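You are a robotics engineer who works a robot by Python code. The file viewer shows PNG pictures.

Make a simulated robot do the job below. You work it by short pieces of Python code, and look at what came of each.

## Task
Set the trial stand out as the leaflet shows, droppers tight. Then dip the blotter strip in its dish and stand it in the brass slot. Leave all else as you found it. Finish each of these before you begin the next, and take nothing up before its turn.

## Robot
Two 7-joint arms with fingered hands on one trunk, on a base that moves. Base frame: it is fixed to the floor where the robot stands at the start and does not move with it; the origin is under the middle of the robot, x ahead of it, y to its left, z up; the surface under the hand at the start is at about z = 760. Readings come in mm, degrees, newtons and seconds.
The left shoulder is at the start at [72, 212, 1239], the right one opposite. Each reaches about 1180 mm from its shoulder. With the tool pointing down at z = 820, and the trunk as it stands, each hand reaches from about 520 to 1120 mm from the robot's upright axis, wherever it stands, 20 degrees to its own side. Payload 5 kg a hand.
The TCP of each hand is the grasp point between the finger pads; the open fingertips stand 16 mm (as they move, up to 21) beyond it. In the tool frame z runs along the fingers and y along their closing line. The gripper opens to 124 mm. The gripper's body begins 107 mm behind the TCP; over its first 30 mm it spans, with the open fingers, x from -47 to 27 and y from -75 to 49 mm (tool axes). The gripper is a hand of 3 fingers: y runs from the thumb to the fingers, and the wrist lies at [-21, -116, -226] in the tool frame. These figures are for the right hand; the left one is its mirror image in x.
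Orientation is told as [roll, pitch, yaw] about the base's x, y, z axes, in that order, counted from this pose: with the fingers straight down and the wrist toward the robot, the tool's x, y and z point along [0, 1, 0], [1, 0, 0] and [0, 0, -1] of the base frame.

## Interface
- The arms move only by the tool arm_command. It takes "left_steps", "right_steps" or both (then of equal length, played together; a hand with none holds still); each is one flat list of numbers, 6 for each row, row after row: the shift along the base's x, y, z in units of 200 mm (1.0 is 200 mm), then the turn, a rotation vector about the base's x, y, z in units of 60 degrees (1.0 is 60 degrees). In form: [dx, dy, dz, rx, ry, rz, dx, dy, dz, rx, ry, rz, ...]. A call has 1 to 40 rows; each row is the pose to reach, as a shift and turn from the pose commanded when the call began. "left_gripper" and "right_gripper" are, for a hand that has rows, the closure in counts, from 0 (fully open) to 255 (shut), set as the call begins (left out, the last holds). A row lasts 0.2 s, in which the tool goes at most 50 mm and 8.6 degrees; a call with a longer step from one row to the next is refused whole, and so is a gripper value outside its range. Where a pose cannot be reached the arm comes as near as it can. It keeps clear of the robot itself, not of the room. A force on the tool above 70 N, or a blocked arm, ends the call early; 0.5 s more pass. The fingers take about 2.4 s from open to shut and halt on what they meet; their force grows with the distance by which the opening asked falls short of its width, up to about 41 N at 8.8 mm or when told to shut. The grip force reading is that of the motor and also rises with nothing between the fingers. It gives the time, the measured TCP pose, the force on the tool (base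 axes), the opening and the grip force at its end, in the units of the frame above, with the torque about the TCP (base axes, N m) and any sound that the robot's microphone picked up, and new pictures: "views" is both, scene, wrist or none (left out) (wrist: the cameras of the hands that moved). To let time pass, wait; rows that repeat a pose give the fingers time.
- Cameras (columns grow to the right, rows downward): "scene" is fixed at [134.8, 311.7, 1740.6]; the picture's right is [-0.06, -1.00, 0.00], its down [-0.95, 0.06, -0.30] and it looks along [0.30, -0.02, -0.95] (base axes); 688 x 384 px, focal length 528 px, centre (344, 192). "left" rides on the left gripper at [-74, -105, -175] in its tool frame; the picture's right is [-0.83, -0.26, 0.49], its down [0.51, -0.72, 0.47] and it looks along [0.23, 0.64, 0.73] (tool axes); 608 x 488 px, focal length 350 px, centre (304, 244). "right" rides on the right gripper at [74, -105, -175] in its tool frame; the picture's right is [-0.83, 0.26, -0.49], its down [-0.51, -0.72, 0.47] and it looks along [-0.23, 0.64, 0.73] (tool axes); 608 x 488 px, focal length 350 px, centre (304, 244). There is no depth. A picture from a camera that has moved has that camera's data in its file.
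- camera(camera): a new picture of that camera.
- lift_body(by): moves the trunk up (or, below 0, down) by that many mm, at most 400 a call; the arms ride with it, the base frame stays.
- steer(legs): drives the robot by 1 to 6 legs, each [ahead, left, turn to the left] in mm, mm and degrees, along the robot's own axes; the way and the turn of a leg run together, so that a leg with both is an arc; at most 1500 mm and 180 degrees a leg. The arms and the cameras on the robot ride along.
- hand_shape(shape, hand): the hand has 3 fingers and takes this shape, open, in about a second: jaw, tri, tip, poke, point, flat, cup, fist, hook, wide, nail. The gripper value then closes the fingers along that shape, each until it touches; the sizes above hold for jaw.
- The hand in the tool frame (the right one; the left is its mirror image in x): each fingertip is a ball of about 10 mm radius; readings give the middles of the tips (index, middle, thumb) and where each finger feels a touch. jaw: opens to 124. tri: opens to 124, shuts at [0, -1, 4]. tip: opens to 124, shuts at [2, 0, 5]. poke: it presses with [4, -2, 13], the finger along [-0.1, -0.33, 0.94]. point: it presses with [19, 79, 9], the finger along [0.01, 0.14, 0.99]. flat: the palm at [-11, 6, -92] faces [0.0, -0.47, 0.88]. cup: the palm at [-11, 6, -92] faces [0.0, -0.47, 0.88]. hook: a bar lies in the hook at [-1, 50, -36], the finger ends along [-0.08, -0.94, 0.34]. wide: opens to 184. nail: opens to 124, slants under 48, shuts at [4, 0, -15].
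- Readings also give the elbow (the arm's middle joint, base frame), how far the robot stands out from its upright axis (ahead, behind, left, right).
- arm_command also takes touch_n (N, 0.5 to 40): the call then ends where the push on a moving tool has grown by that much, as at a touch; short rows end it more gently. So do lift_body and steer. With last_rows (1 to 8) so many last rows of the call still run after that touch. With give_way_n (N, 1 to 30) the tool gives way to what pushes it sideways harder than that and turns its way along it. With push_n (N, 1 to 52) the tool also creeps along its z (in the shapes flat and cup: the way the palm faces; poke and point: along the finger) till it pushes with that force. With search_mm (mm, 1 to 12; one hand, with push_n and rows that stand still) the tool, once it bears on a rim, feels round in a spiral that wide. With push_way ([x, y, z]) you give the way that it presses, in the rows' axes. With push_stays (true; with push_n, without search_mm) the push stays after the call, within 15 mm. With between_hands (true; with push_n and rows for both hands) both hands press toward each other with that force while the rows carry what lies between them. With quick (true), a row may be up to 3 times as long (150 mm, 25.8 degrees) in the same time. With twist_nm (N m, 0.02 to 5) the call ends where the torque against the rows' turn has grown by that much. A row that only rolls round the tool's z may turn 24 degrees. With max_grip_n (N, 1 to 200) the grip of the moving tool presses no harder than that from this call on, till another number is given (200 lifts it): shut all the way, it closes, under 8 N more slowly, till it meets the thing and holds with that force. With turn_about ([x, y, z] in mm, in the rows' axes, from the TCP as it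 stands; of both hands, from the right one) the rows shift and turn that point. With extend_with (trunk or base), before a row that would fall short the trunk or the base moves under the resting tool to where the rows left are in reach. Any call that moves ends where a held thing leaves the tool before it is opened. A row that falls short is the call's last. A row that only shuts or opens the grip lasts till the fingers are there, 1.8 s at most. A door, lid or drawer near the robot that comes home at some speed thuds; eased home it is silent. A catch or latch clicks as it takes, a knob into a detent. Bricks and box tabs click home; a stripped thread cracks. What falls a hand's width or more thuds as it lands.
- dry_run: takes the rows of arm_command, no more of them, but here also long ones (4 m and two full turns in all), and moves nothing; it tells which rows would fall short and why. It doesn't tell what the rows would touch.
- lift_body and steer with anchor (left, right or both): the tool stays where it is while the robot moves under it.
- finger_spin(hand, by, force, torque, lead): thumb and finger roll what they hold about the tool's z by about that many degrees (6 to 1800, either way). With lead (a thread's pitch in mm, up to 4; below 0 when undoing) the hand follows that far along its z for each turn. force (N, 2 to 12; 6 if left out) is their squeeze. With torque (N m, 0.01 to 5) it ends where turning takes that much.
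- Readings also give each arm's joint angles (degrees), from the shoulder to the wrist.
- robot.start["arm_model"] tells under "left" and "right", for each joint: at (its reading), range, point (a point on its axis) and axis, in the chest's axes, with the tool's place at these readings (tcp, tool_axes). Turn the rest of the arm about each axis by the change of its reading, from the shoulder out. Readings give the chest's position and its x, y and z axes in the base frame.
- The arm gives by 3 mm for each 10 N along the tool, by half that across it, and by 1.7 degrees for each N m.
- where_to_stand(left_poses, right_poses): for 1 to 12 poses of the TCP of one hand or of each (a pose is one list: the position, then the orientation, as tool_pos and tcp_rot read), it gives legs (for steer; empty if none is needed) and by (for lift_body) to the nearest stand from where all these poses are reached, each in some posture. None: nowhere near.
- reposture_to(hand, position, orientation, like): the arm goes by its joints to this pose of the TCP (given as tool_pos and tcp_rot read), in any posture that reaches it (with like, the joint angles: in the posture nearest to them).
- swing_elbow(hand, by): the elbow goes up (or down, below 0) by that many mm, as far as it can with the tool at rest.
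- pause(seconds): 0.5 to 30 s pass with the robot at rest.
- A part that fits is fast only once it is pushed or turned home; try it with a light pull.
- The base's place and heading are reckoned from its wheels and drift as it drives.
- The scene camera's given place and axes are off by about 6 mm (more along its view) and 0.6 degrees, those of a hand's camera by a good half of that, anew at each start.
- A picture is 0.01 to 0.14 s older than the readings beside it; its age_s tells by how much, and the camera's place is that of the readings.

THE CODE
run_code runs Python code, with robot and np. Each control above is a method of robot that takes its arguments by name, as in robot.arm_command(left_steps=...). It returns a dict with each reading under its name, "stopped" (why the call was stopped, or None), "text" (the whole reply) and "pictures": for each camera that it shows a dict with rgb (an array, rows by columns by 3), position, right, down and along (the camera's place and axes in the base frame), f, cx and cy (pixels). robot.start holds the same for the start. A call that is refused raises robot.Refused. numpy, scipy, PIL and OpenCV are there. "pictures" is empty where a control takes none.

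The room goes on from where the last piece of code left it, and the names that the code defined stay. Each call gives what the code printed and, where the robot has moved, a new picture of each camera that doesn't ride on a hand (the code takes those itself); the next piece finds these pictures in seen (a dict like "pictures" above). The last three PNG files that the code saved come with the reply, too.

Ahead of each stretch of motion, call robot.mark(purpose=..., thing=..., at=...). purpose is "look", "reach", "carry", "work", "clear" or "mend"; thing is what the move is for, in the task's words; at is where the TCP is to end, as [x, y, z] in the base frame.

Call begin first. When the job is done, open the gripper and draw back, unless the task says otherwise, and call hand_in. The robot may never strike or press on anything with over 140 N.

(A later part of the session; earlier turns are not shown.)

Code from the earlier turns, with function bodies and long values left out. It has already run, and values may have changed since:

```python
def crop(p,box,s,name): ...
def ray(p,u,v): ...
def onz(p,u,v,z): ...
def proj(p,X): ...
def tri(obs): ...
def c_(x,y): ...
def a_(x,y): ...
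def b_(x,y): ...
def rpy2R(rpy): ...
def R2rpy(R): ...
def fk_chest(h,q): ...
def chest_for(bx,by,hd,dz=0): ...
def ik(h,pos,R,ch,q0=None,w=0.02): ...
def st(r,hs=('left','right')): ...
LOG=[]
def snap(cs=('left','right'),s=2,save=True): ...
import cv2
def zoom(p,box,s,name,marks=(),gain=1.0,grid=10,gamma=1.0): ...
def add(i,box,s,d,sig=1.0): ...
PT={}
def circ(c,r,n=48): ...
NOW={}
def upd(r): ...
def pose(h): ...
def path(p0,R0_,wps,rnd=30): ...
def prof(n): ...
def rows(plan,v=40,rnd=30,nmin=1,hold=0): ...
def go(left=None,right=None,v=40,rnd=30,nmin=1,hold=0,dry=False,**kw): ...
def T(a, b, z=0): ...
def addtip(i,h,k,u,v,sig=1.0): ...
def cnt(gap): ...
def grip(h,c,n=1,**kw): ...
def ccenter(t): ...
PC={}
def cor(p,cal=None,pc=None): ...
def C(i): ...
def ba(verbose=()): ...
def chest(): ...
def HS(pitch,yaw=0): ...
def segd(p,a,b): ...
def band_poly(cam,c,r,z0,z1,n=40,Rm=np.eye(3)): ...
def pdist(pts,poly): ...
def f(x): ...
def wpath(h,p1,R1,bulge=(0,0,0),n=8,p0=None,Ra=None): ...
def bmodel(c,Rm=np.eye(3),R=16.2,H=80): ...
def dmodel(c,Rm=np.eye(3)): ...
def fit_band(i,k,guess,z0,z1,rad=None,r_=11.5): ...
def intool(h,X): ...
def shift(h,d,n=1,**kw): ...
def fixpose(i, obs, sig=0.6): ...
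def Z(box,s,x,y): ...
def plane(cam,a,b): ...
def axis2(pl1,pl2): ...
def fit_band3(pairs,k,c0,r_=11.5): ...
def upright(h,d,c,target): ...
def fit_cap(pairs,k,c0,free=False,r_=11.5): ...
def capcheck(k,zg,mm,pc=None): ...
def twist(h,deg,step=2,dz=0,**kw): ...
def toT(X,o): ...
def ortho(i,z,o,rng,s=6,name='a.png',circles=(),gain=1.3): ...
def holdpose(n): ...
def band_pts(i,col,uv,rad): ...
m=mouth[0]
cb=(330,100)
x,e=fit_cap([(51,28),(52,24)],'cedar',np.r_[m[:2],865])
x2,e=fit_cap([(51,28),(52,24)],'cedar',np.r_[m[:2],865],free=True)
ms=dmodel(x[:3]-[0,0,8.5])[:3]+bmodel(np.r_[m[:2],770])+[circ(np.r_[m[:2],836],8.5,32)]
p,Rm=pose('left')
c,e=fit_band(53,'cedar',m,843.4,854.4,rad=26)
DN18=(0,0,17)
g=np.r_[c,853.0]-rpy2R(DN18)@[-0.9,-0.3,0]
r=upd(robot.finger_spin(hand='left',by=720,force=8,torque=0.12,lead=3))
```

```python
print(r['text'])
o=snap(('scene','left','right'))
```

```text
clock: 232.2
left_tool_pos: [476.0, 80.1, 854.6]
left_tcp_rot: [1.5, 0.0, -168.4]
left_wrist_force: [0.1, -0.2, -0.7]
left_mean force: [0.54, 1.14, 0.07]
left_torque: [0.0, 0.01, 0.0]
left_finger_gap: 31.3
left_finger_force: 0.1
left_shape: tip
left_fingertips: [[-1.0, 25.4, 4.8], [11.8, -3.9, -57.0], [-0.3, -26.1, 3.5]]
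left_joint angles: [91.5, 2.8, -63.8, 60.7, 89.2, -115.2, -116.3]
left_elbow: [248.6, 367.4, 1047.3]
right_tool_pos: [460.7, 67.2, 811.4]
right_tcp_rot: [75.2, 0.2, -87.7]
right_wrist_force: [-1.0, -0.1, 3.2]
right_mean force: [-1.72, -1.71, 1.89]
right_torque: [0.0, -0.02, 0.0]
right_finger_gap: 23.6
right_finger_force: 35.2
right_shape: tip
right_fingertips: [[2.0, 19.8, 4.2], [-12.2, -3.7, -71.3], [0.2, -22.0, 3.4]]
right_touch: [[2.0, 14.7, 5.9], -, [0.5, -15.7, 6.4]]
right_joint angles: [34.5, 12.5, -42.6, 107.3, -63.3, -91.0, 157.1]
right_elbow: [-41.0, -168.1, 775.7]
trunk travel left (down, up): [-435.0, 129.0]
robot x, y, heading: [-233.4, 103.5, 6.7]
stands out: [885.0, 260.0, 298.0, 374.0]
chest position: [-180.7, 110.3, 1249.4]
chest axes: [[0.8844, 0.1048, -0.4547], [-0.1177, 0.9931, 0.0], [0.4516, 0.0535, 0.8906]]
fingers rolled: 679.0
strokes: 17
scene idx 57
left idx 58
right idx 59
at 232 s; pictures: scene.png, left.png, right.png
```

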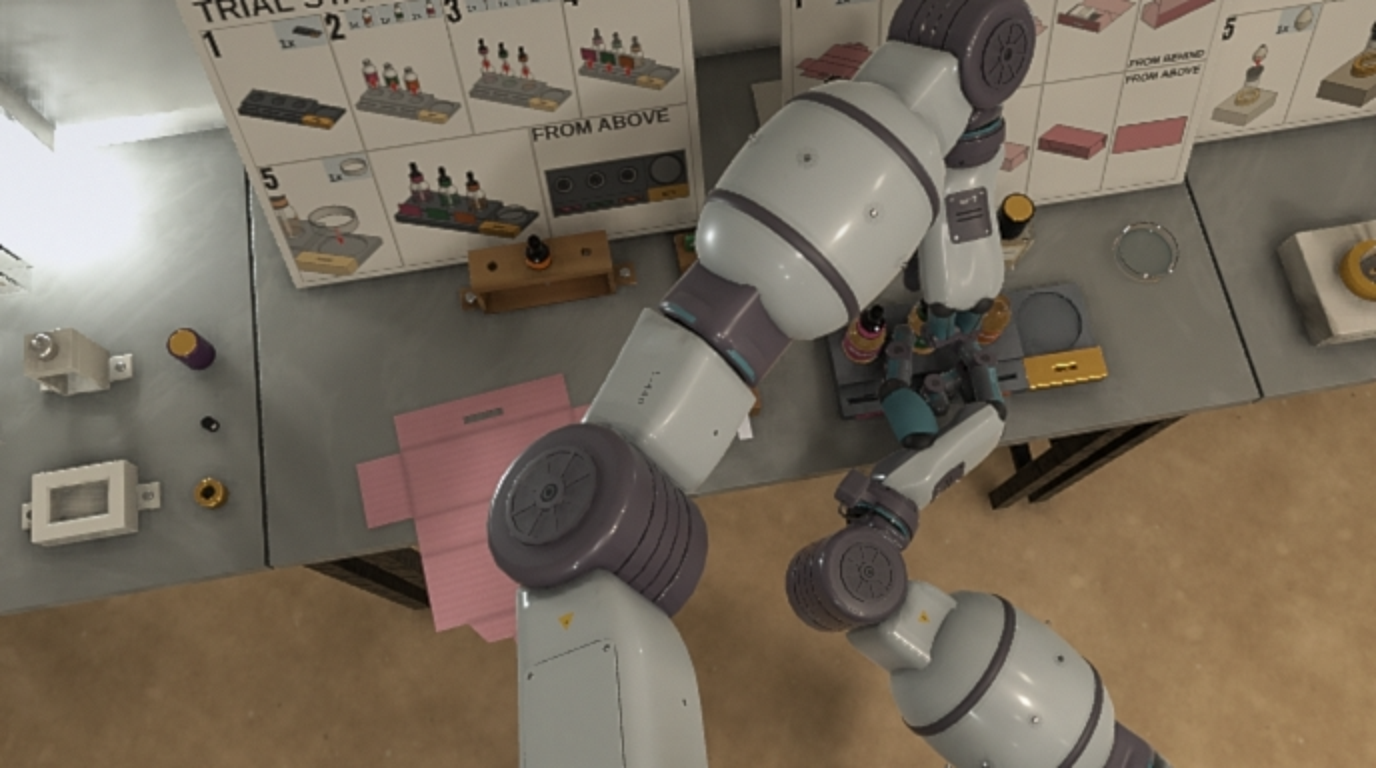

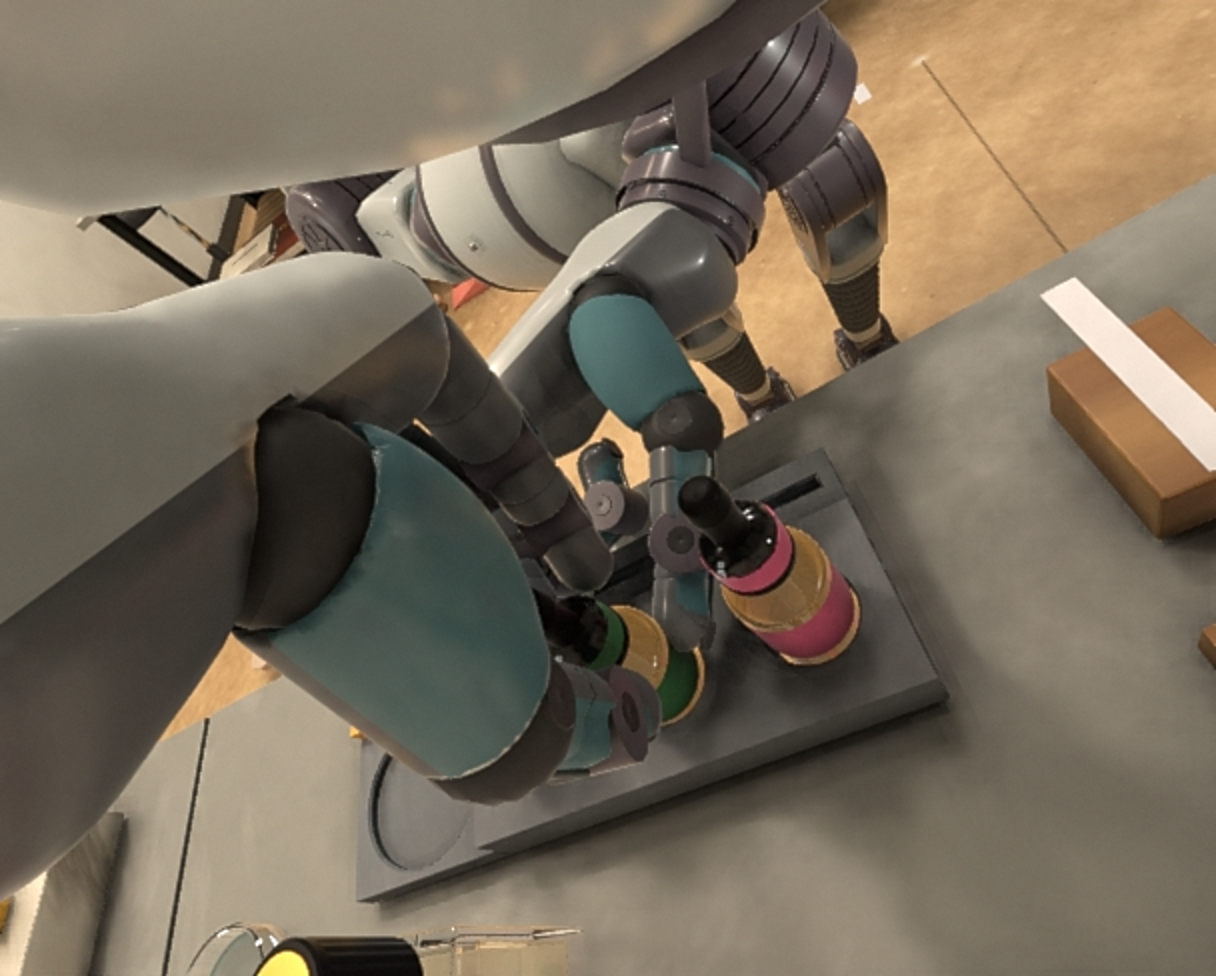

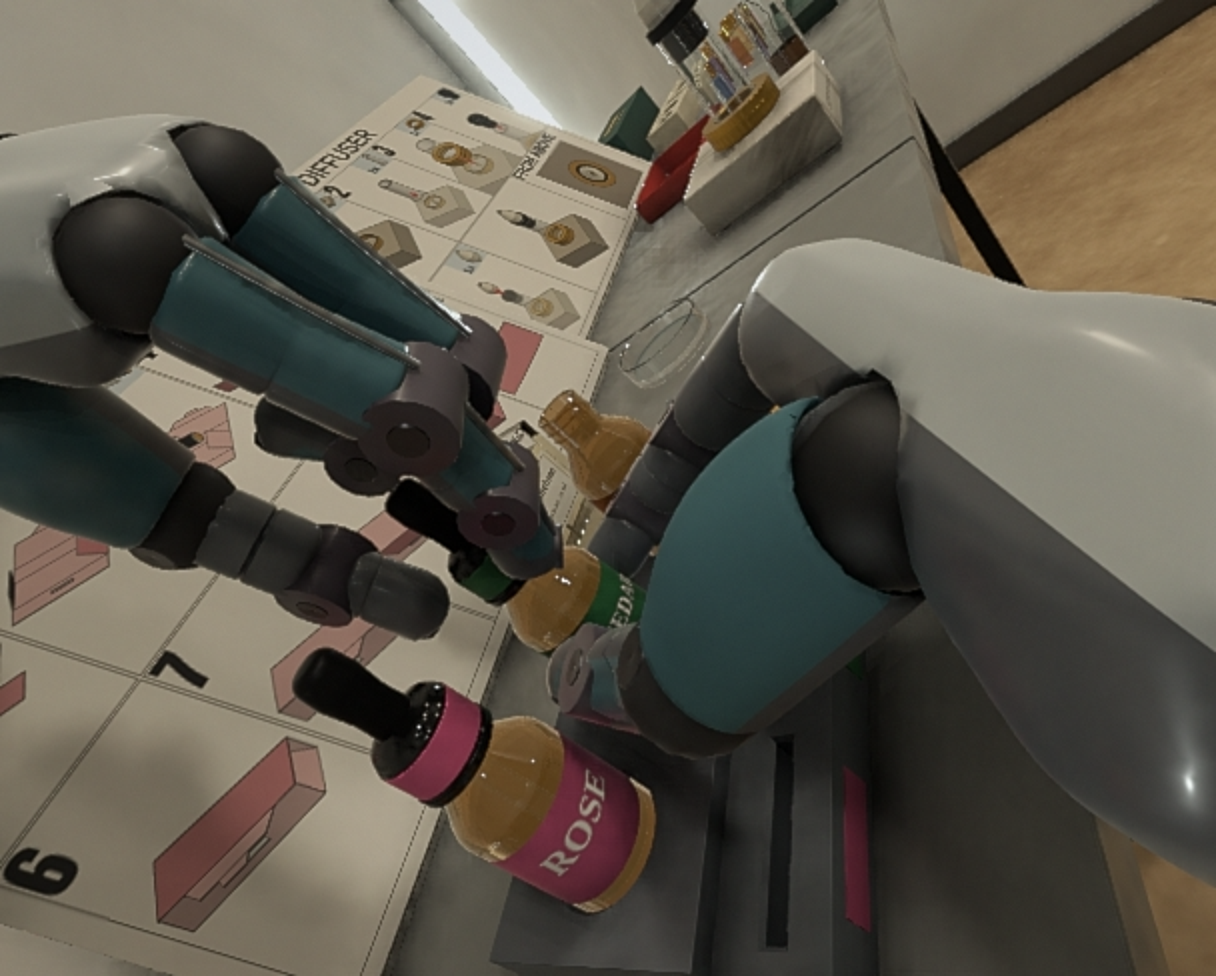

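```python
a=LOG[3]['rgb'].astype(np.float32).mean(2);b=LOG[57]['rgb'].astype(np.float32).mean(2)
def shift_of(a,b,box):
    x0,y0,x1,y1=box; A=a[y0:y1,x0:x1];Bq=b[y0-6:y1+6,x0-6:x1+6]
    A=cv2.resize(A,None,fx=4,fy=4,interpolation=cv2.INTER_CUBIC);Bq=cv2.resize(Bq,None,fx=4,fy=4,interpolation=cv2.INTER_CUBIC)
    mm=cv2.matchTemplate(Bq,A,cv2.TM_CCOEFF_NORMED);j=np.unravel_index(mm.argmax(),mm.shape);return (j[1]/4-6,j[0]/4-6,round(float(mm.max()),2))
print('brass',shift_of(a,b,(515,170,560,200)),'left end',shift_of(a,b,(410,185,436,215)),'perf',shift_of(a,b,(502,92,522,112)),'dish',shift_of(a,b,(553,108,594,145)))
p,Rm=pose('left')
c0=np.r_[PT['h2'][:2]+[1,0.5],0]
lw=[(np.r_[473,73,905],(0,0,-140)),(np.r_[c0[:2],912],(0,0,-70)),(np.r_[c0[:2],905],(0,0,5)),(np.r_[c0[:2],885],(0,0,17))]
go(lw,dry=True)
print(robot.dry_run(left_steps=[0.]*6)['text'],[p+Rm@np.array(t) for t in NOW['left_fingertips']])
```

```text
brass (np.float64(-0.25), np.float64(0.0), 0.86) left end (np.float64(0.5), np.float64(-1.25), 0.56) perf (np.float64(0.0), np.float64(0.25), 0.86) dish (np.float64(0.0), np.float64(0.0), 0.46)
left hand would fall short: row 27, 28, 29 (row 27: joint 6, 7 at its end (1 is at the shoulder); short by 3.0 mm and 111.0 degrees; another posture of the arm reaches the last pose; with extend_with the robot looks for a place from which the rows are in reach)
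left fingertips at the last pose, as now bent (base frame): [[493.0, 74.0, 880.0], [462.0, 78.0, 942.0], [444.0, 60.0, 882.0]]
every row is in reach
left fingertips at the last pose, as now bent (base frame): [[452.0, 75.0, 850.0], [483.0, 70.0, 912.0], [502.0, 84.0, 852.0]] [array([450.9,  75.8, 849.8]), array([481.9,  70.8, 911.9]), array([501.5,  85.6, 851.1])]
at 232 s; pictures: scene
```

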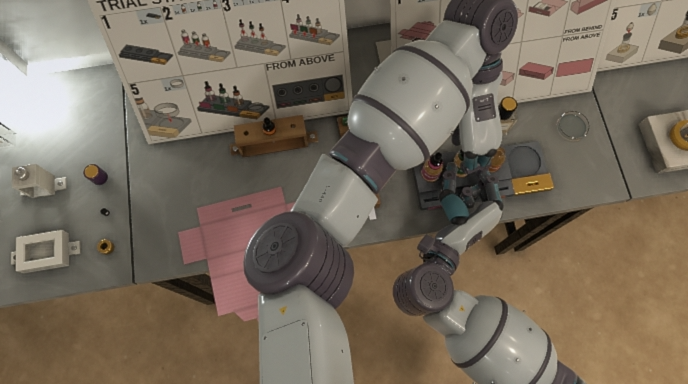

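```python
lw=[(np.r_[473,73,903],(0,0,-145)),(np.r_[c0[:2],910],(0,0,-70)),(np.r_[c0[:2],903],(0,0,-10)),(np.r_[c0[:2],885],(0,0,8))]
pr,Rr_=pose('right')
go(lw,[(pr,Rr_)],dry=True)
robot.mark(purpose='mend',thing='cedar dropper',at=[c0[0],c0[1],850])
r=go(lw,[(pr,Rr_)],v=42,rnd=15,right_gripper=cnt(34),left_gripper=cnt(32))
o=snap(('scene','left','right'))
```

```text
every row is in reach
left fingertips at the last pose, as now bent (base frame): [[494.0, 70.0, 880.0], [463.0, 79.0, 942.0], [443.0, 64.0, 882.0]]
right fingertips at the last pose, as now bent (base frame): [[466.0, 48.0, 811.0], [389.0, 68.0, 817.0], [463.0, 90.0, 809.0]]
t 238.0 stopped None
left [469.8, 67.4, 884.9] [0.2, -0.1, 8.1] F [0.9, 0.5, -0.3] T [0.05, -0.02, 0.01] gap 32.3 gf 0.0 q [86.8, 17.2, -72.3, 106.4, 26.8, -97.4, 75.3]
right [460.1, 67.5, 809.3] [75.1, 0.2, -87.7] F [-0.5, -0.2, -0.4] T [0.02, 0.0, 0.01] gap 33.7 gf 0.0 q [34.5, 12.5, -42.6, 107.1, -63.3, -91.0, 157.1]
scene idx 60
left idx 61
right idx 62
at 238 s; pictures: scene, scene.png, left.png, right.png
```

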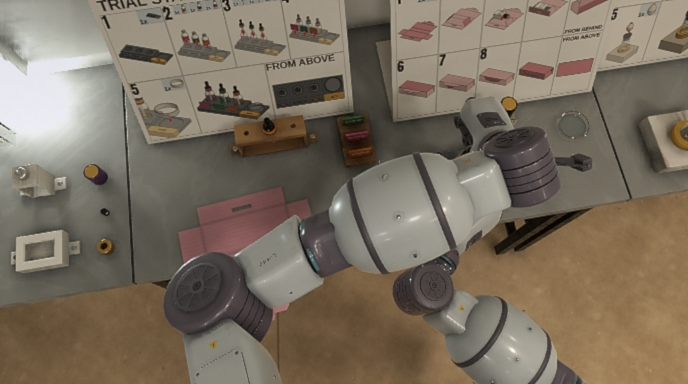

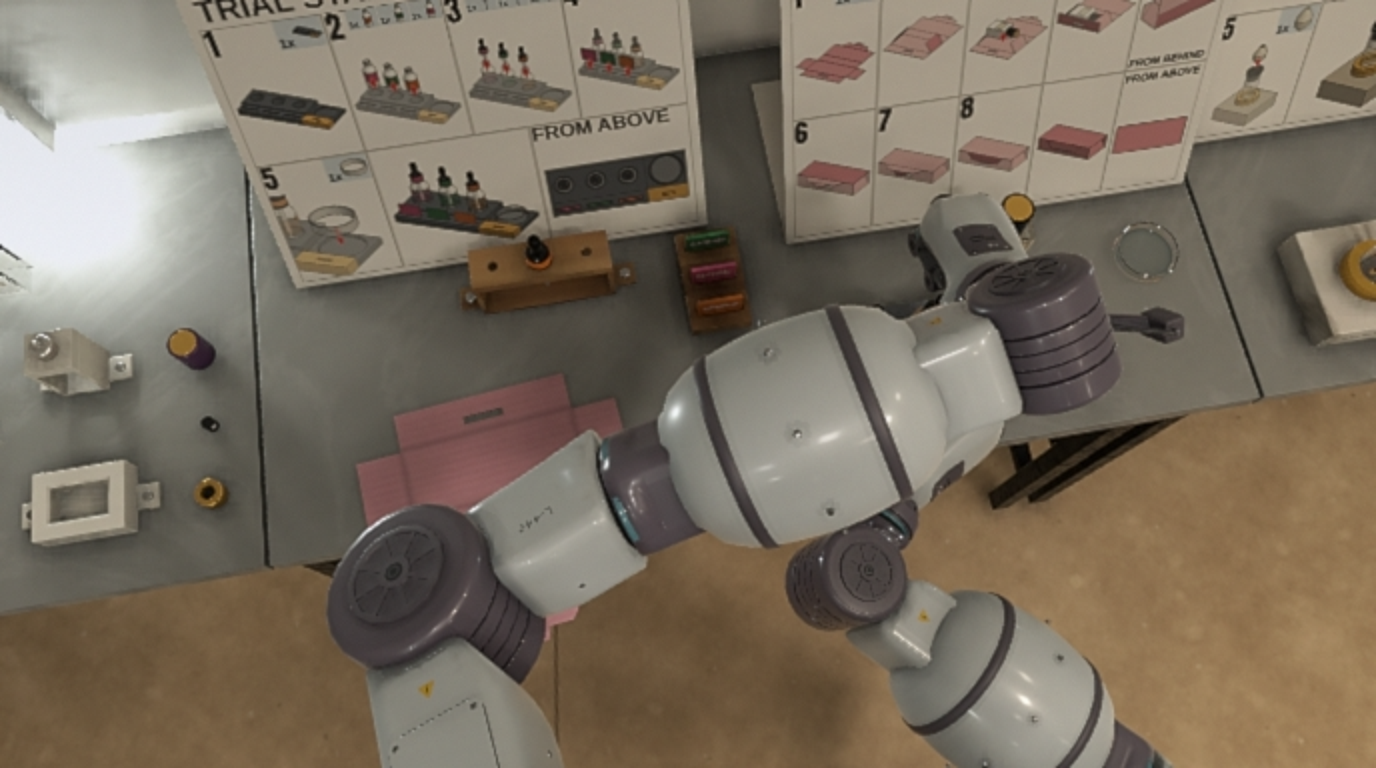

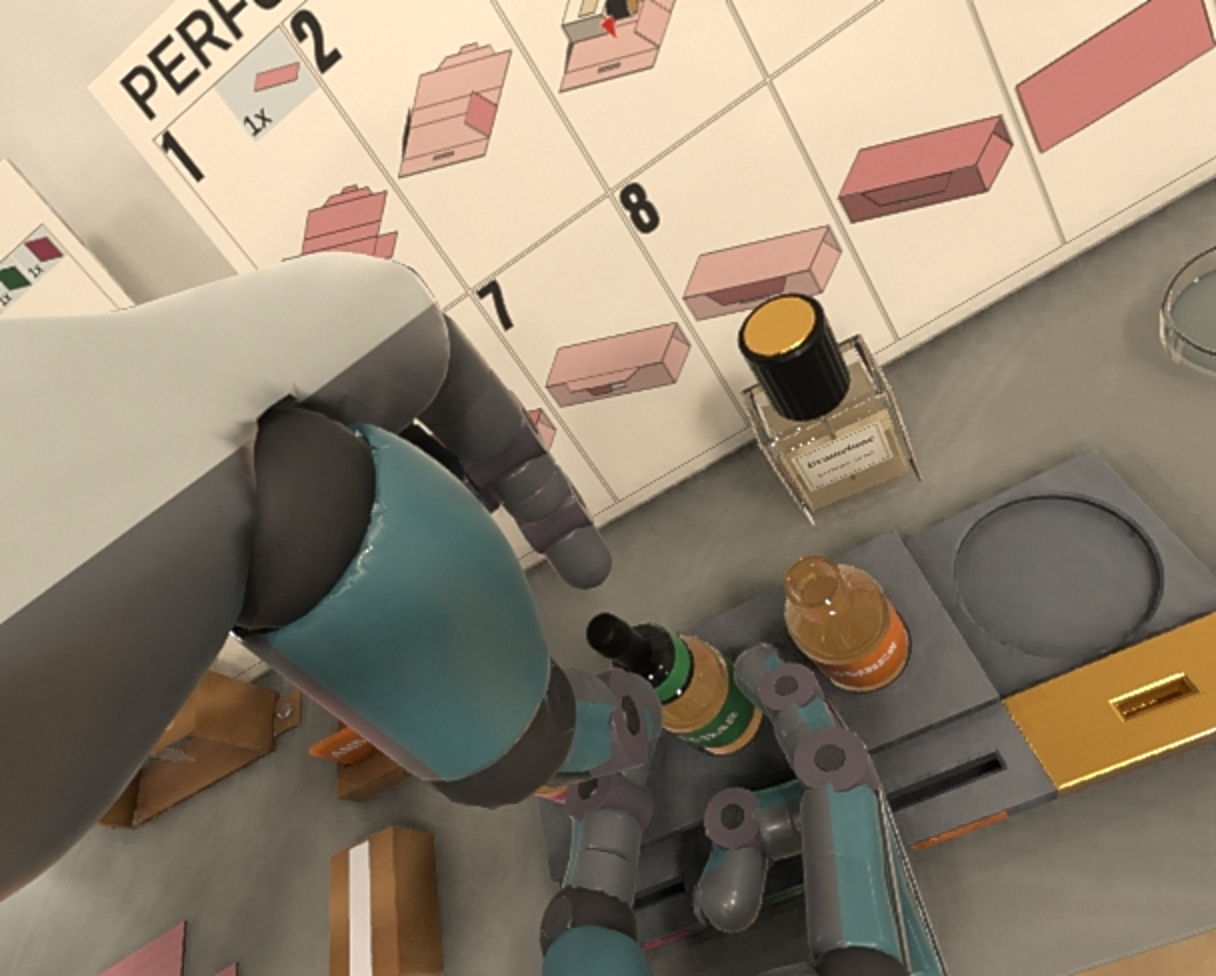

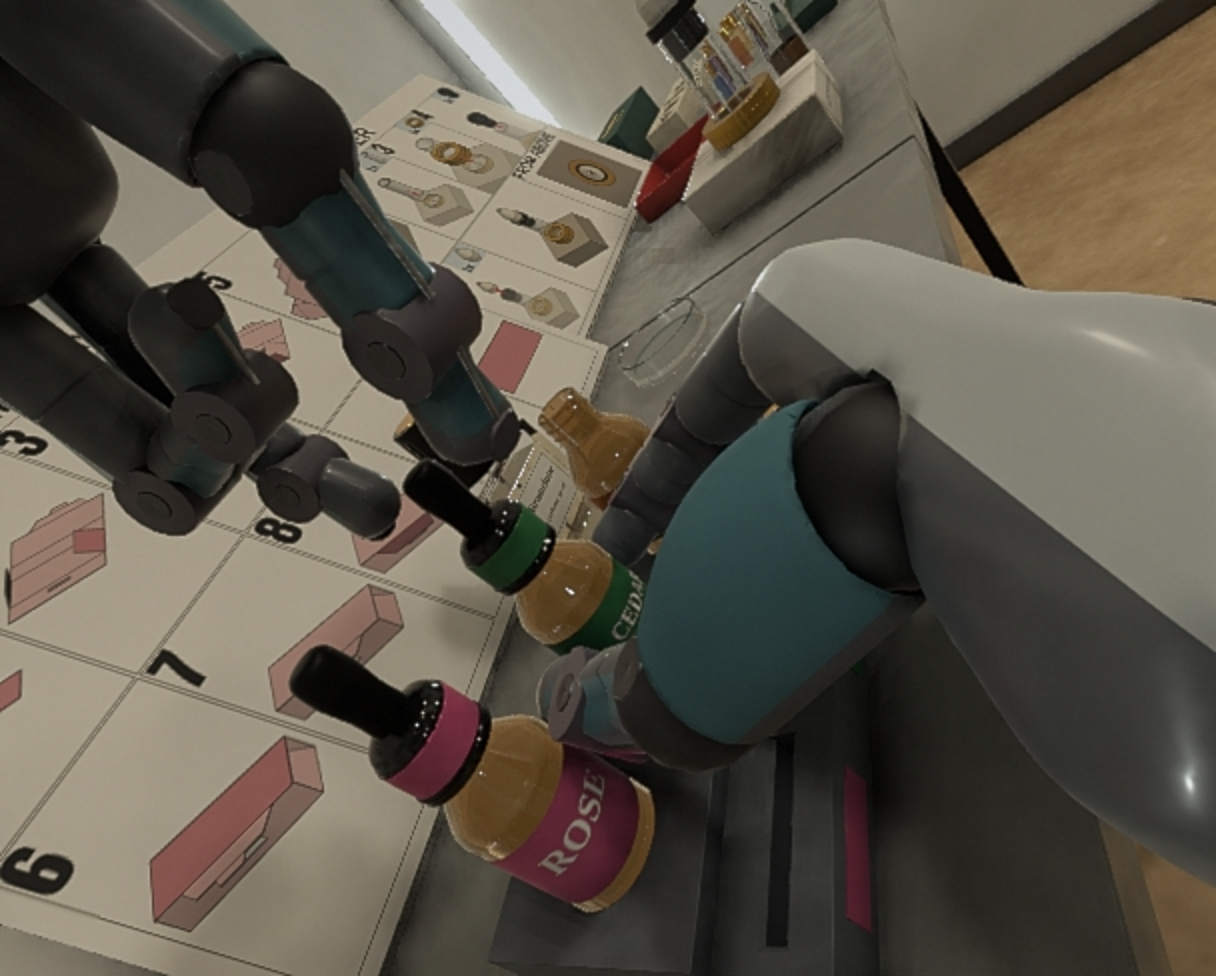

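```python
print(fit_cap([(61,22),(62,24)],'cedar',np.r_[469,68.5,846]))
print(fit_cap([(58,30),(62,40)],'rose',np.r_[463,128.5,845]))
x,e=fit_cap([(61,22),(62,24)],'cedar',np.r_[469,68.5,846])
ms=dmodel(x[:3]-[0,0,8.5])[:3]+bmodel(np.r_[x[:2],769])[:2]+dmodel([463,128.5,x[2]-8.5])[:3]+bmodel([463,128.5,769])[:2]
zoom(LOG[62],(130,210,350,470),5,'b.png',[proj(C(62),q) for q in ms],gain=1.6,gamma=0.8)
zoom(LOG[61],(270,280,420,400),8,'a.png',[proj(C(61),q) for q in ms[:5]],gain=1.2)
c,e=fit_band(61,'cedar',x,x[2]-5.5,x[2]+5.5,rad=22);print(c,e)
```

```text
(array([470.3,  67.3, 845.3,  -0. ,  -0. ]), np.float64(0.3113876078580671))
(array([463.8, 127.1, 845.2,  -0. ,  -0. ]), np.float64(0.5102502389825592))
[470.3  67.3] 0.29477841698628693
at 238 s; pictures: b.png, a.png
```

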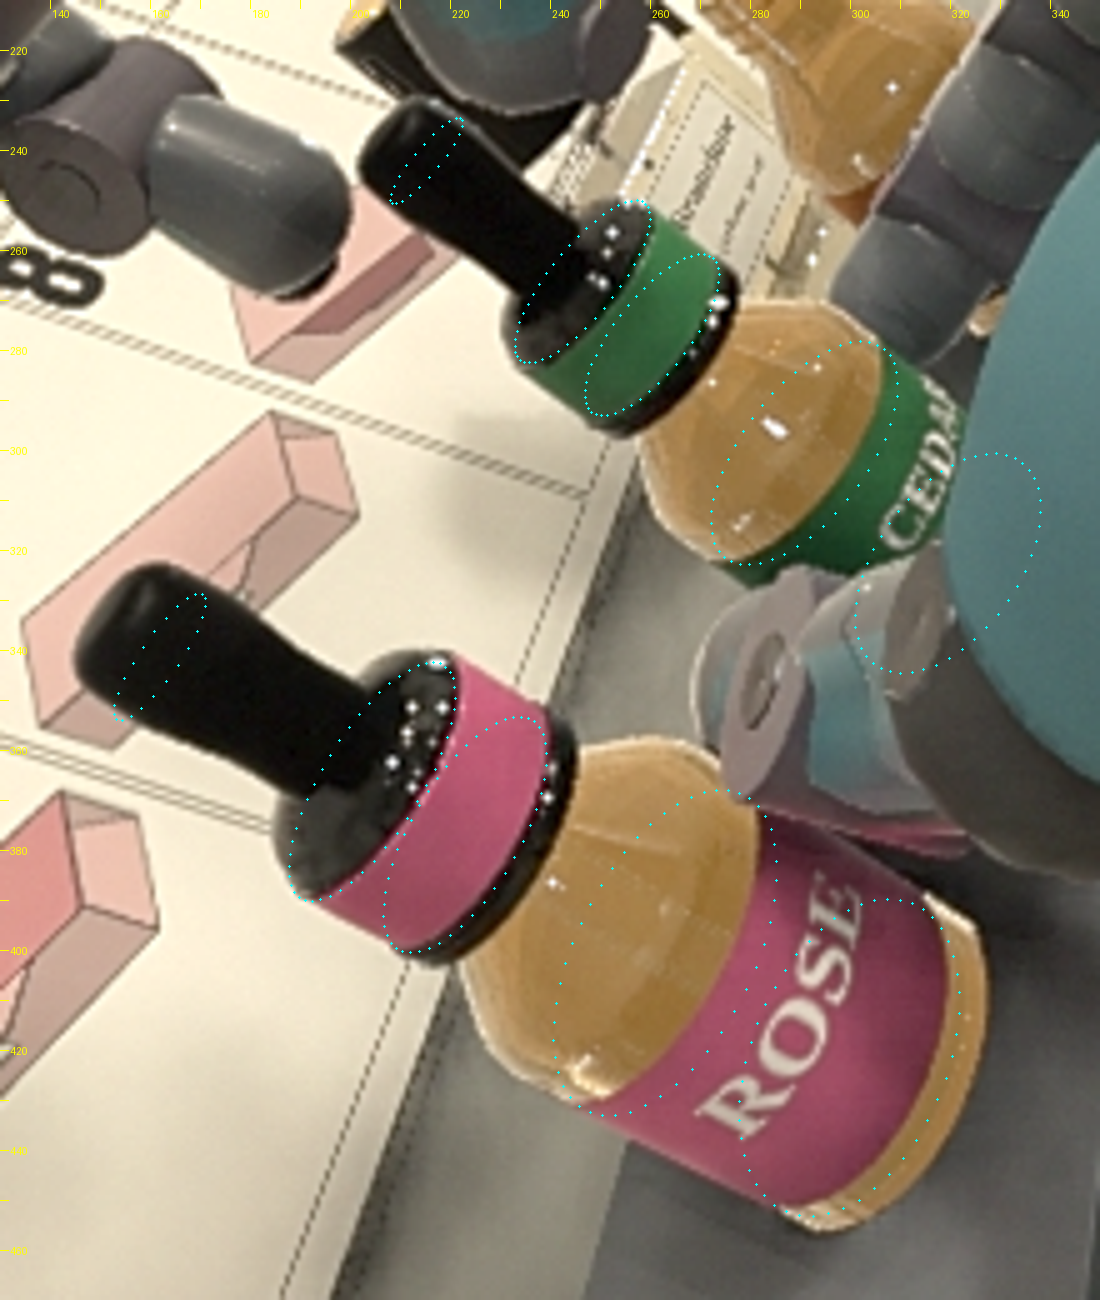

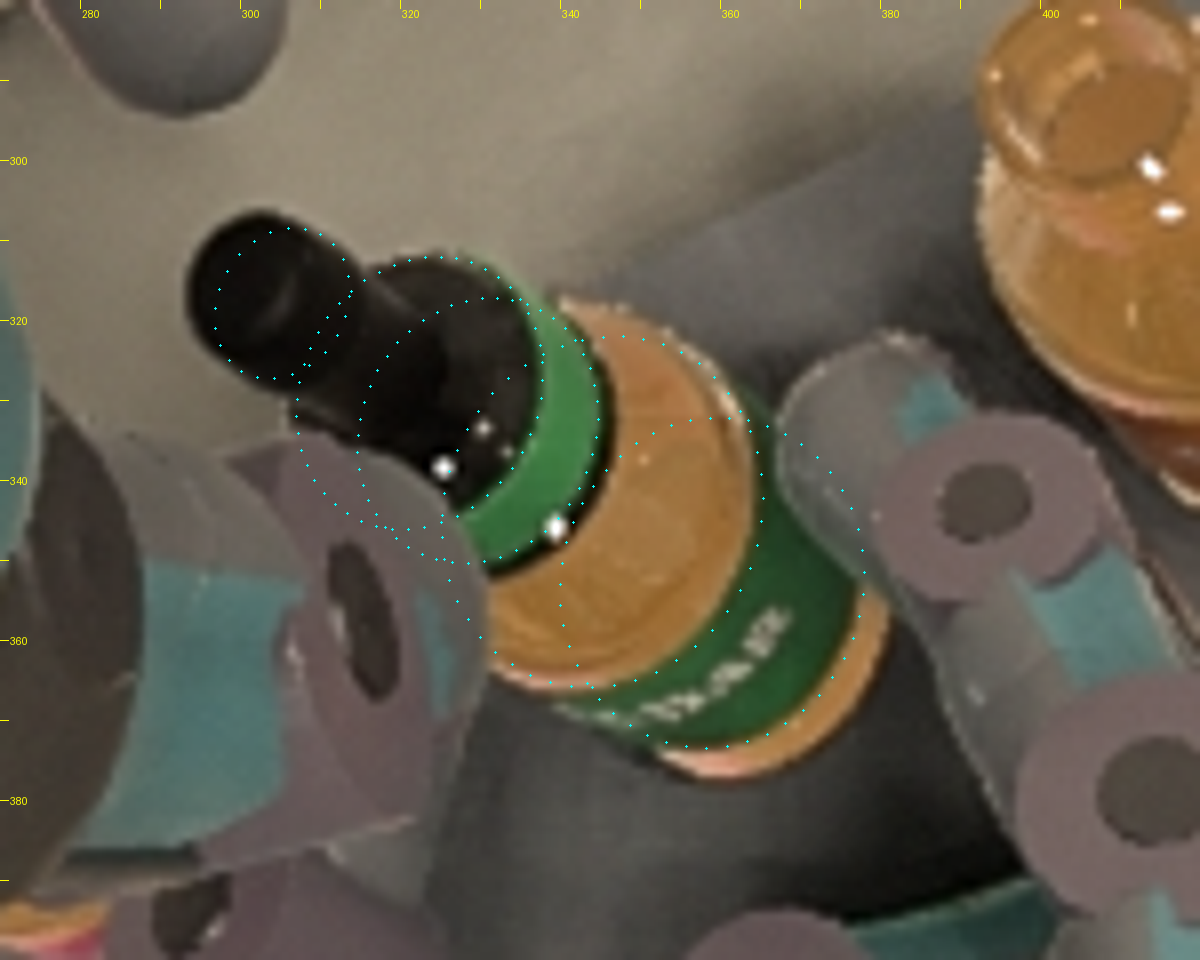

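```python
m=np.r_[x[:2],850]
print(intool('right',np.r_[x[:2],810]))
r=shift('right',T(3.5,-0.3),n=4,right_gripper=255,max_grip_n=40)
x,e=fit_cap([(61,22),(62,24)],'cedar',np.r_[469,68.5,846])
g=np.r_[x[:2],849.8]-rpy2R(DN18)@[-1.2,-0.3,0]
robot.mark(purpose='work',thing='cedar dropper',at=g.tolist())
r=go([(g,DN18)],v=16)
o=snap(('left',),save=False); c,e=fit_band(len(LOG)-1,'cedar',x,839.8,850.8,rad=26); it=intool('left',np.r_[c,845.3]); print(it,e)
corr=pose('left')[1]@np.array([it[0]+1.2,it[1]+0.3,it[2]-4.0]); print(corr)
assert np.linalg.norm(corr)<5
r=shift('left',corr,n=5,left_gripper=255,max_grip_n=40)
```

```text
[3.3 0.6 9.6]
t 239.3 stopped None
right [462.7, 66.7, 811.2] [75.4, 0.2, -87.7] F [-1.6, -1.4, 3.8] T [-0.06, -0.03, -0.04] gap 20.7 gf 39.6 q [34.8, 12.4, -42.4, 106.8, -63.2, -90.7, 157.2]
[[2.3, 19.9, 4.2], [-12.0, -5.2, -65.2], [-0.5, -23.7, 2.8]] [[2.3, 14.2, 6.6], None, [-0.3, -18.3, 5.3]] []
t 241.1 stopped None
left [470.1, 68.8, 850.6] [-0.1, 0.0, 16.9] F [1.4, 0.1, 1.8] T [-0.01, -0.05, -0.02] gap 32.0 gf 0.0 q [84.4, 15.5, -73.5, 103.9, 22.7, -100.3, 82.5]
  > left_touch: [[-1.3, 18.0, 5.3], [8.4, 11.5, -29.1], -]
  > right_touch: [[3.0, 15.3, 6.3], -, [1.0, -17.3, 5.9]]
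left idx 63
[-1.1  4.6  5.3] 0.3943287932518914
[ 4.7  1.5 -1.3]
Traceback (most recent call last):
  File "code66", line 11, in <module>
    assert np.linalg.norm(corr)<5
           ^^^^^^^^^^^^^^^^^^^^^^
AssertionError
at 241 s; pictures: scene
```

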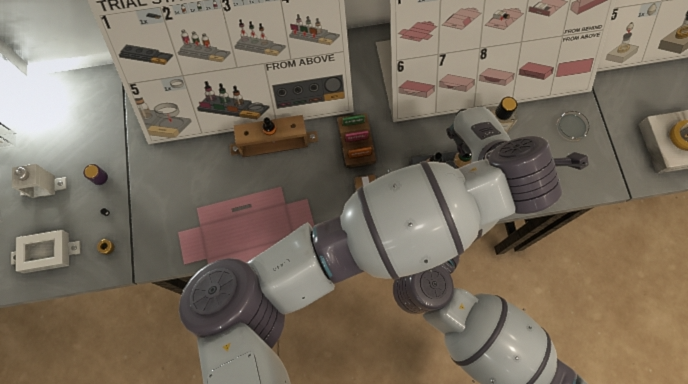

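```python
capcheck('cedar',845.5,m,None)
```

```text
left idx 64
right idx 65
band centre [478.7  68.9 846.1] 1.58
at 241 s; pictures: a.png, b.png
```

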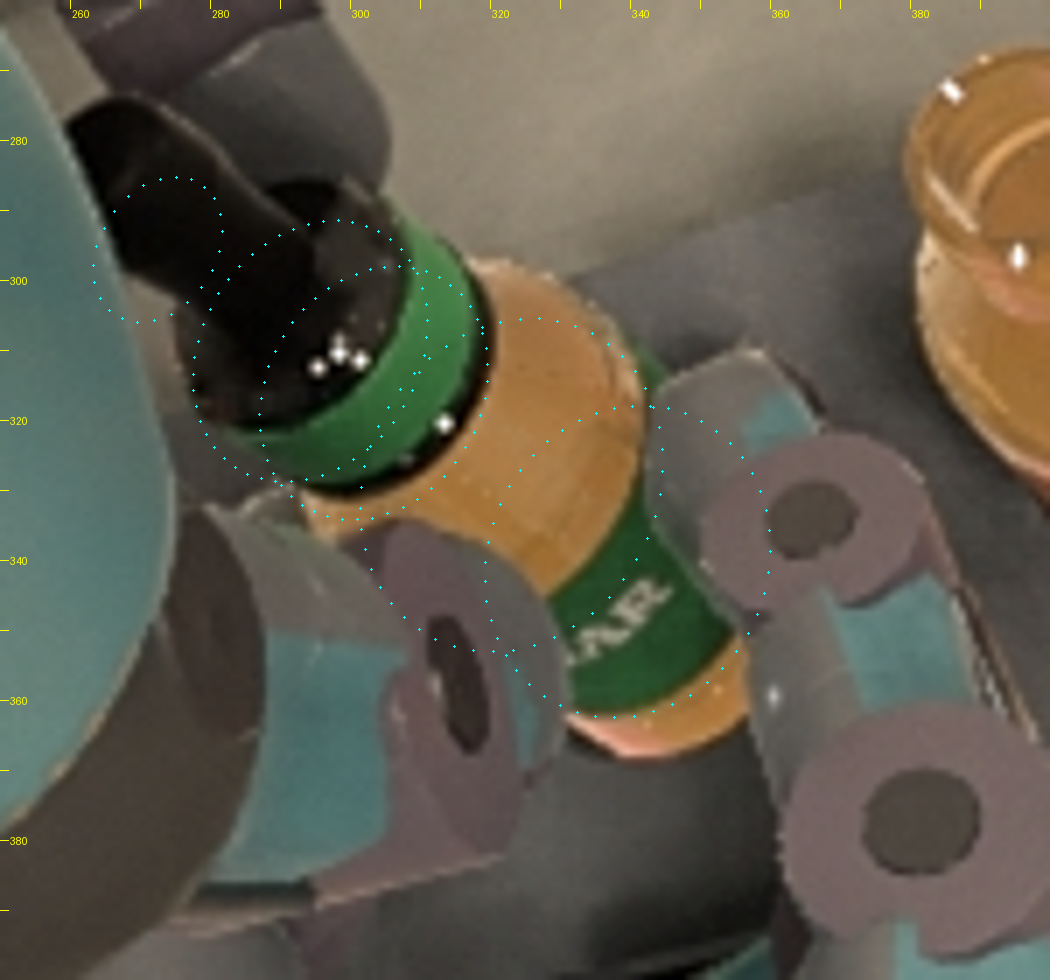

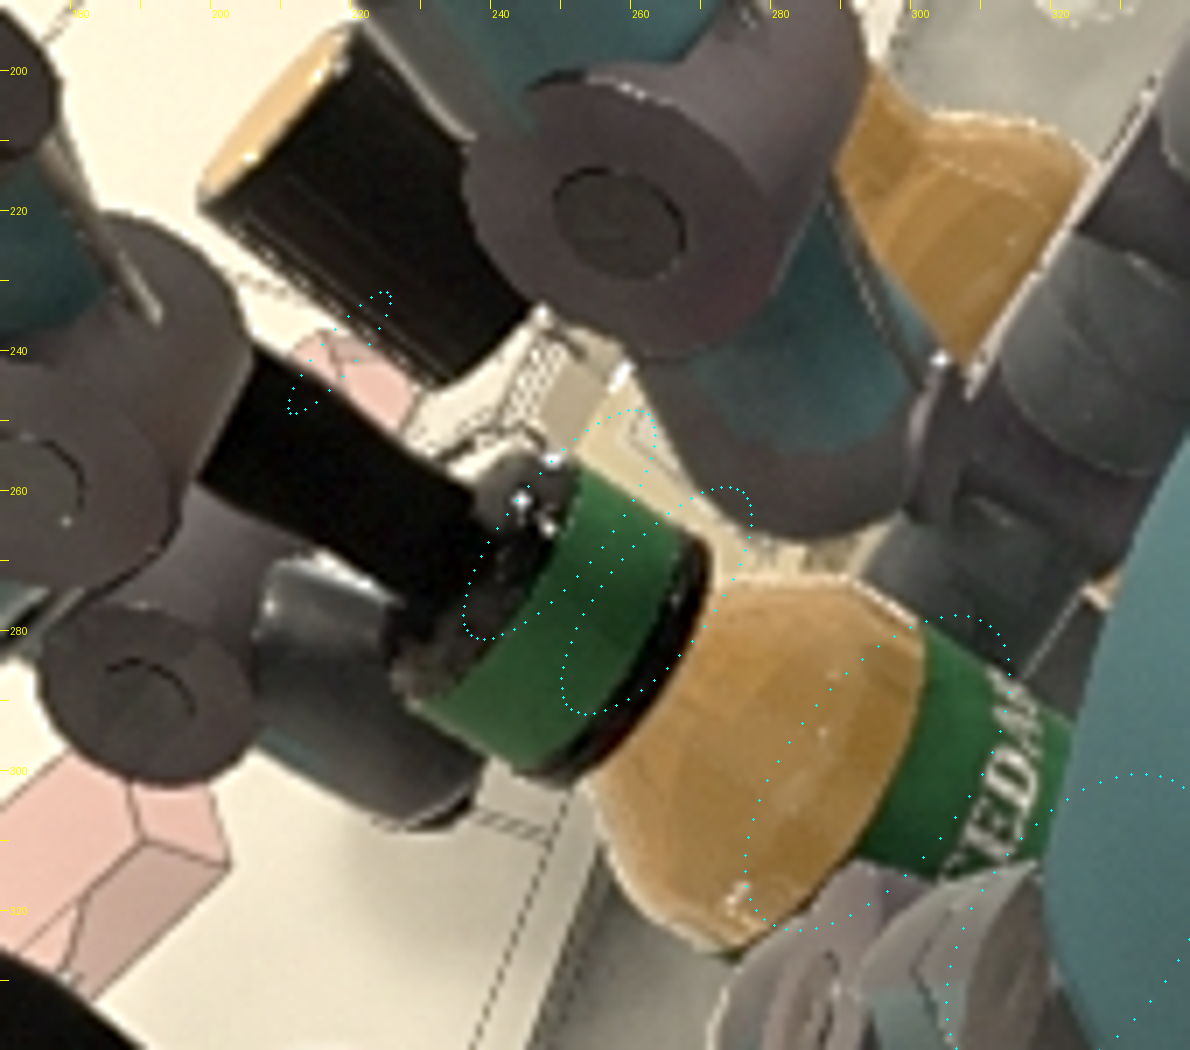

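```python
robot.mark(purpose='mend',thing='cedar bottle',at=pose('right')[0].tolist())
r=grip('right',cnt(38),n=2)
r=grip('right',255,max_grip_n=32)
st(r,('left',))
capcheck('cedar',845.5,m,None)
```

```text
t 243.2 stopped None
right [463.7, 67.2, 810.1] [75.1, 0.2, -87.7] F [0.0, -0.3, 0.0] T [0.0, 0.02, 0.0] gap 41.3 gf 0.0 q [34.7, 12.4, -42.3, 107.0, -63.1, -90.7, 157.1]
[[1.2, 29.1, 5.3], [-12.1, -4.1, -58.3], [-0.7, -30.2, 2.4]] []
t 244.8 stopped None
right [463.4, 67.3, 810.2] [75.1, 0.3, -87.7] F [-0.6, 1.4, 0.1] T [0.07, 0.02, -0.04] gap 27.8 gf 32.4 q [34.7, 12.4, -42.3, 107.1, -63.1, -90.7, 157.1]
[[1.9, 23.1, 5.7], [-11.1, -4.0, -66.3], [-0.2, -23.6, 2.8]] ['left_touch: [-, [6.7, 3.0, -28.4], -]', 'right_touch: [[1.8, 17.3, 5.8], -, [0.3, -16.0, 3.8]]']
t 244.8 stopped None
left [469.9, 68.4, 850.0] [-0.1, 0.0, 16.9] F [-0.5, 0.2, 0.1] T [0.0, 0.01, -0.01] gap 34.0 gf 0.0 q [84.4, 15.5, -73.5, 103.8, 22.7, -100.3, 82.5]
left idx 66
right idx 67
band centre [473.2  66.8 843.9] 1.09
at 245 s; pictures: scene, a.png, b.png
```

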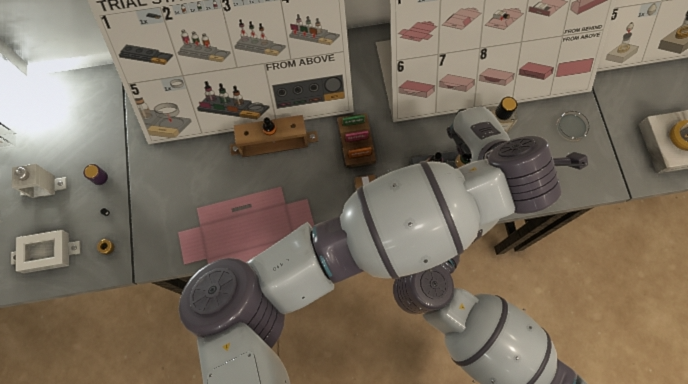

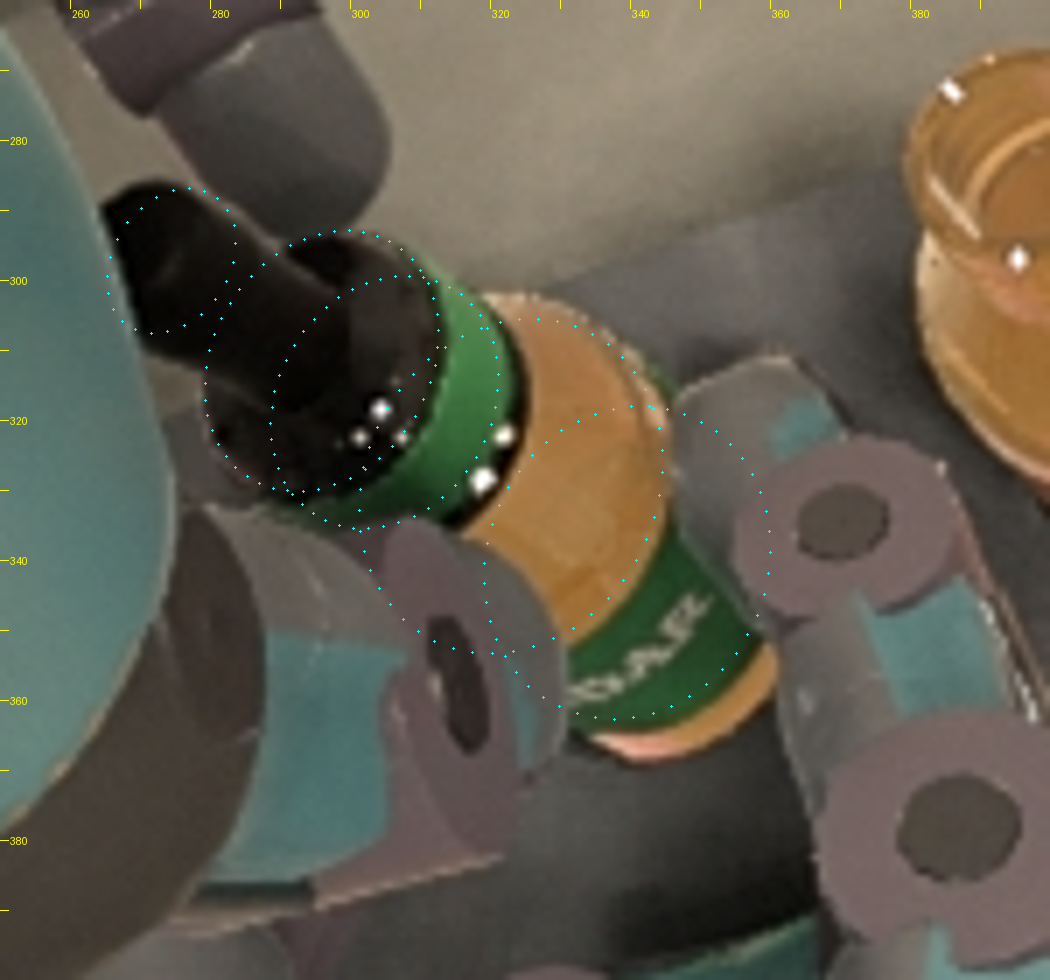

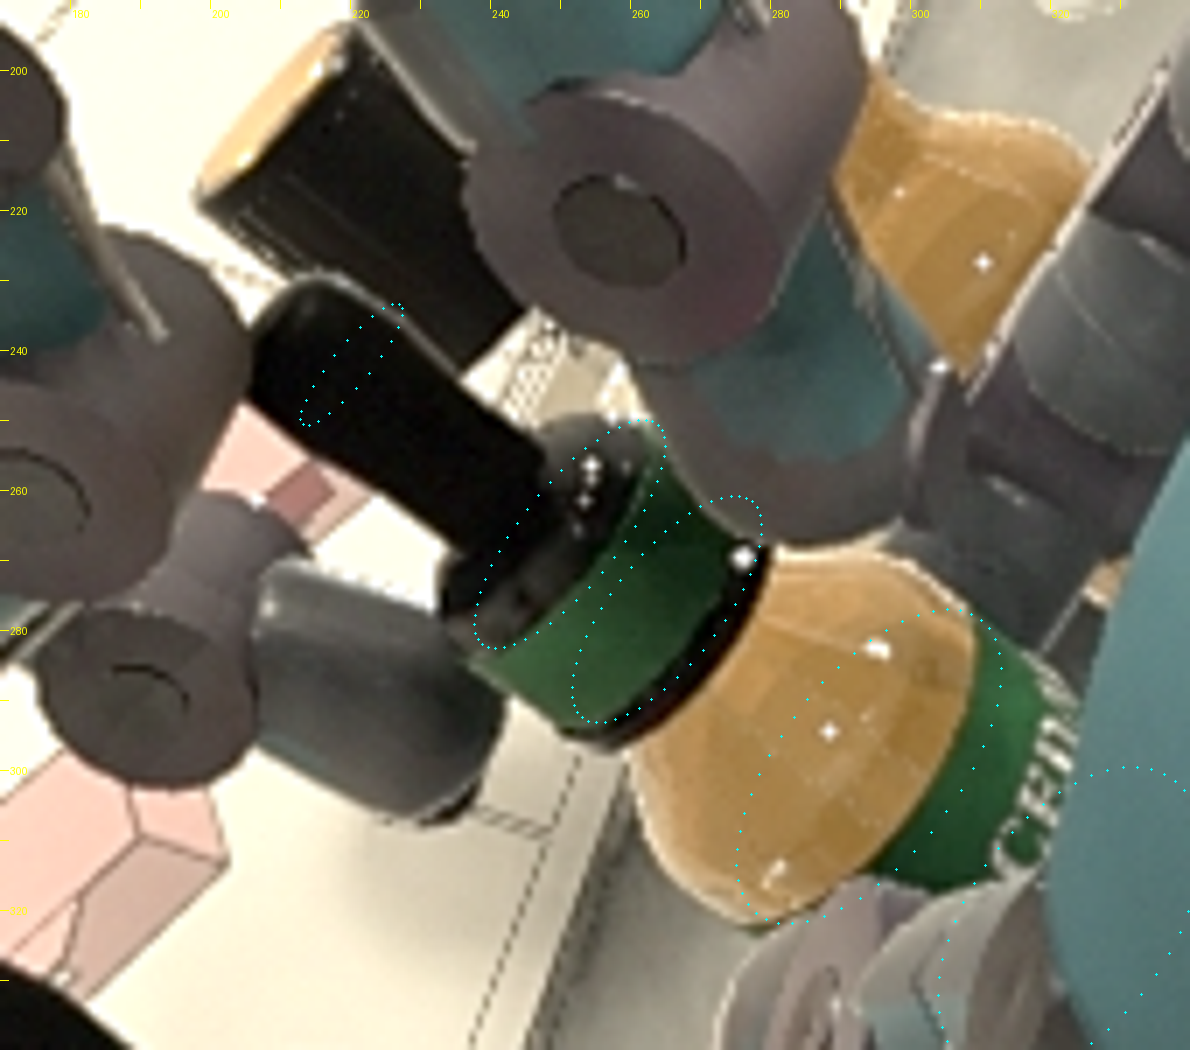

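```python
robot.mark(purpose='work',thing='cedar dropper',at=pose('left')[0].tolist())
r=shift('left',(0,0,0.8),n=4,left_gripper=255,max_grip_n=38)
def pivot():
    t=NOW['left_touch']; mid=(np.array(t[0])+np.array(t[2]))/2; v=pose('left')[1]@np.r_[mid[:2],0]; return [float(q) for q in v]
print(pivot())
r=twist('left',69,step=3,twist_nm=0.27,turn_about=pivot())
capcheck('cedar',845.5,m,None)
```

```text
t 246.9 stopped None
left [470.4, 69.3, 850.5] [-0.1, -0.1, 16.9] F [1.0, 0.3, -0.3] T [0.03, -0.03, -0.01] gap 18.9 gf 38.0 q [84.4, 15.6, -73.5, 103.9, 22.6, -100.2, 82.5]
[[-3.7, 16.2, 4.2], [12.6, -4.2, -69.9], [0.3, -18.3, 3.1]] [[-2.0, 11.2, 4.1], None, [-1.1, -11.8, 2.2]] []
[0.16353955811008697, -1.5702706942781506, 0.002181656337028899]
t 251.8 stopped stopped in row 12 (left hand): the torque grew by the amount asked; the commanded pose is now the measured one
left [474.5, 72.1, 851.7] [0.2, -0.3, -14.2] F [1.9, 5.6, 3.0] T [-0.01, -0.05, 0.32] gap 17.6 gf 37.8 q [87.0, 22.8, -74.9, 106.3, 32.7, -78.7, 57.0]
right [460.2, 67.1, 808.7] [74.9, 0.4, -88.7] F [-4.6, 0.1, 0.9] T [0.33, 0.05, -0.35] gap 26.6 gf 31.7 q [34.6, 11.9, -42.2, 106.9, -63.5, -91.6, 157.2]
[[-2.7, 18.2, 5.4], [11.5, -2.6, -71.0], [-0.6, -17.8, 3.7]] [[-2.9, 12.2, 3.7], None, [0.0, -11.1, 3.8]] [[10.0, 20.7, 4.4], [-12.5, -2.8, -71.8], [3.6, -25.0, 2.4]] [[9.2, 15.4, 6.8], None, [4.6, -15.9, 5.3]] []
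left idx 68
right idx 69
band centre [469.7  68.4 844.9] 3.02
at 252 s; pictures: scene, a.png, b.png
```

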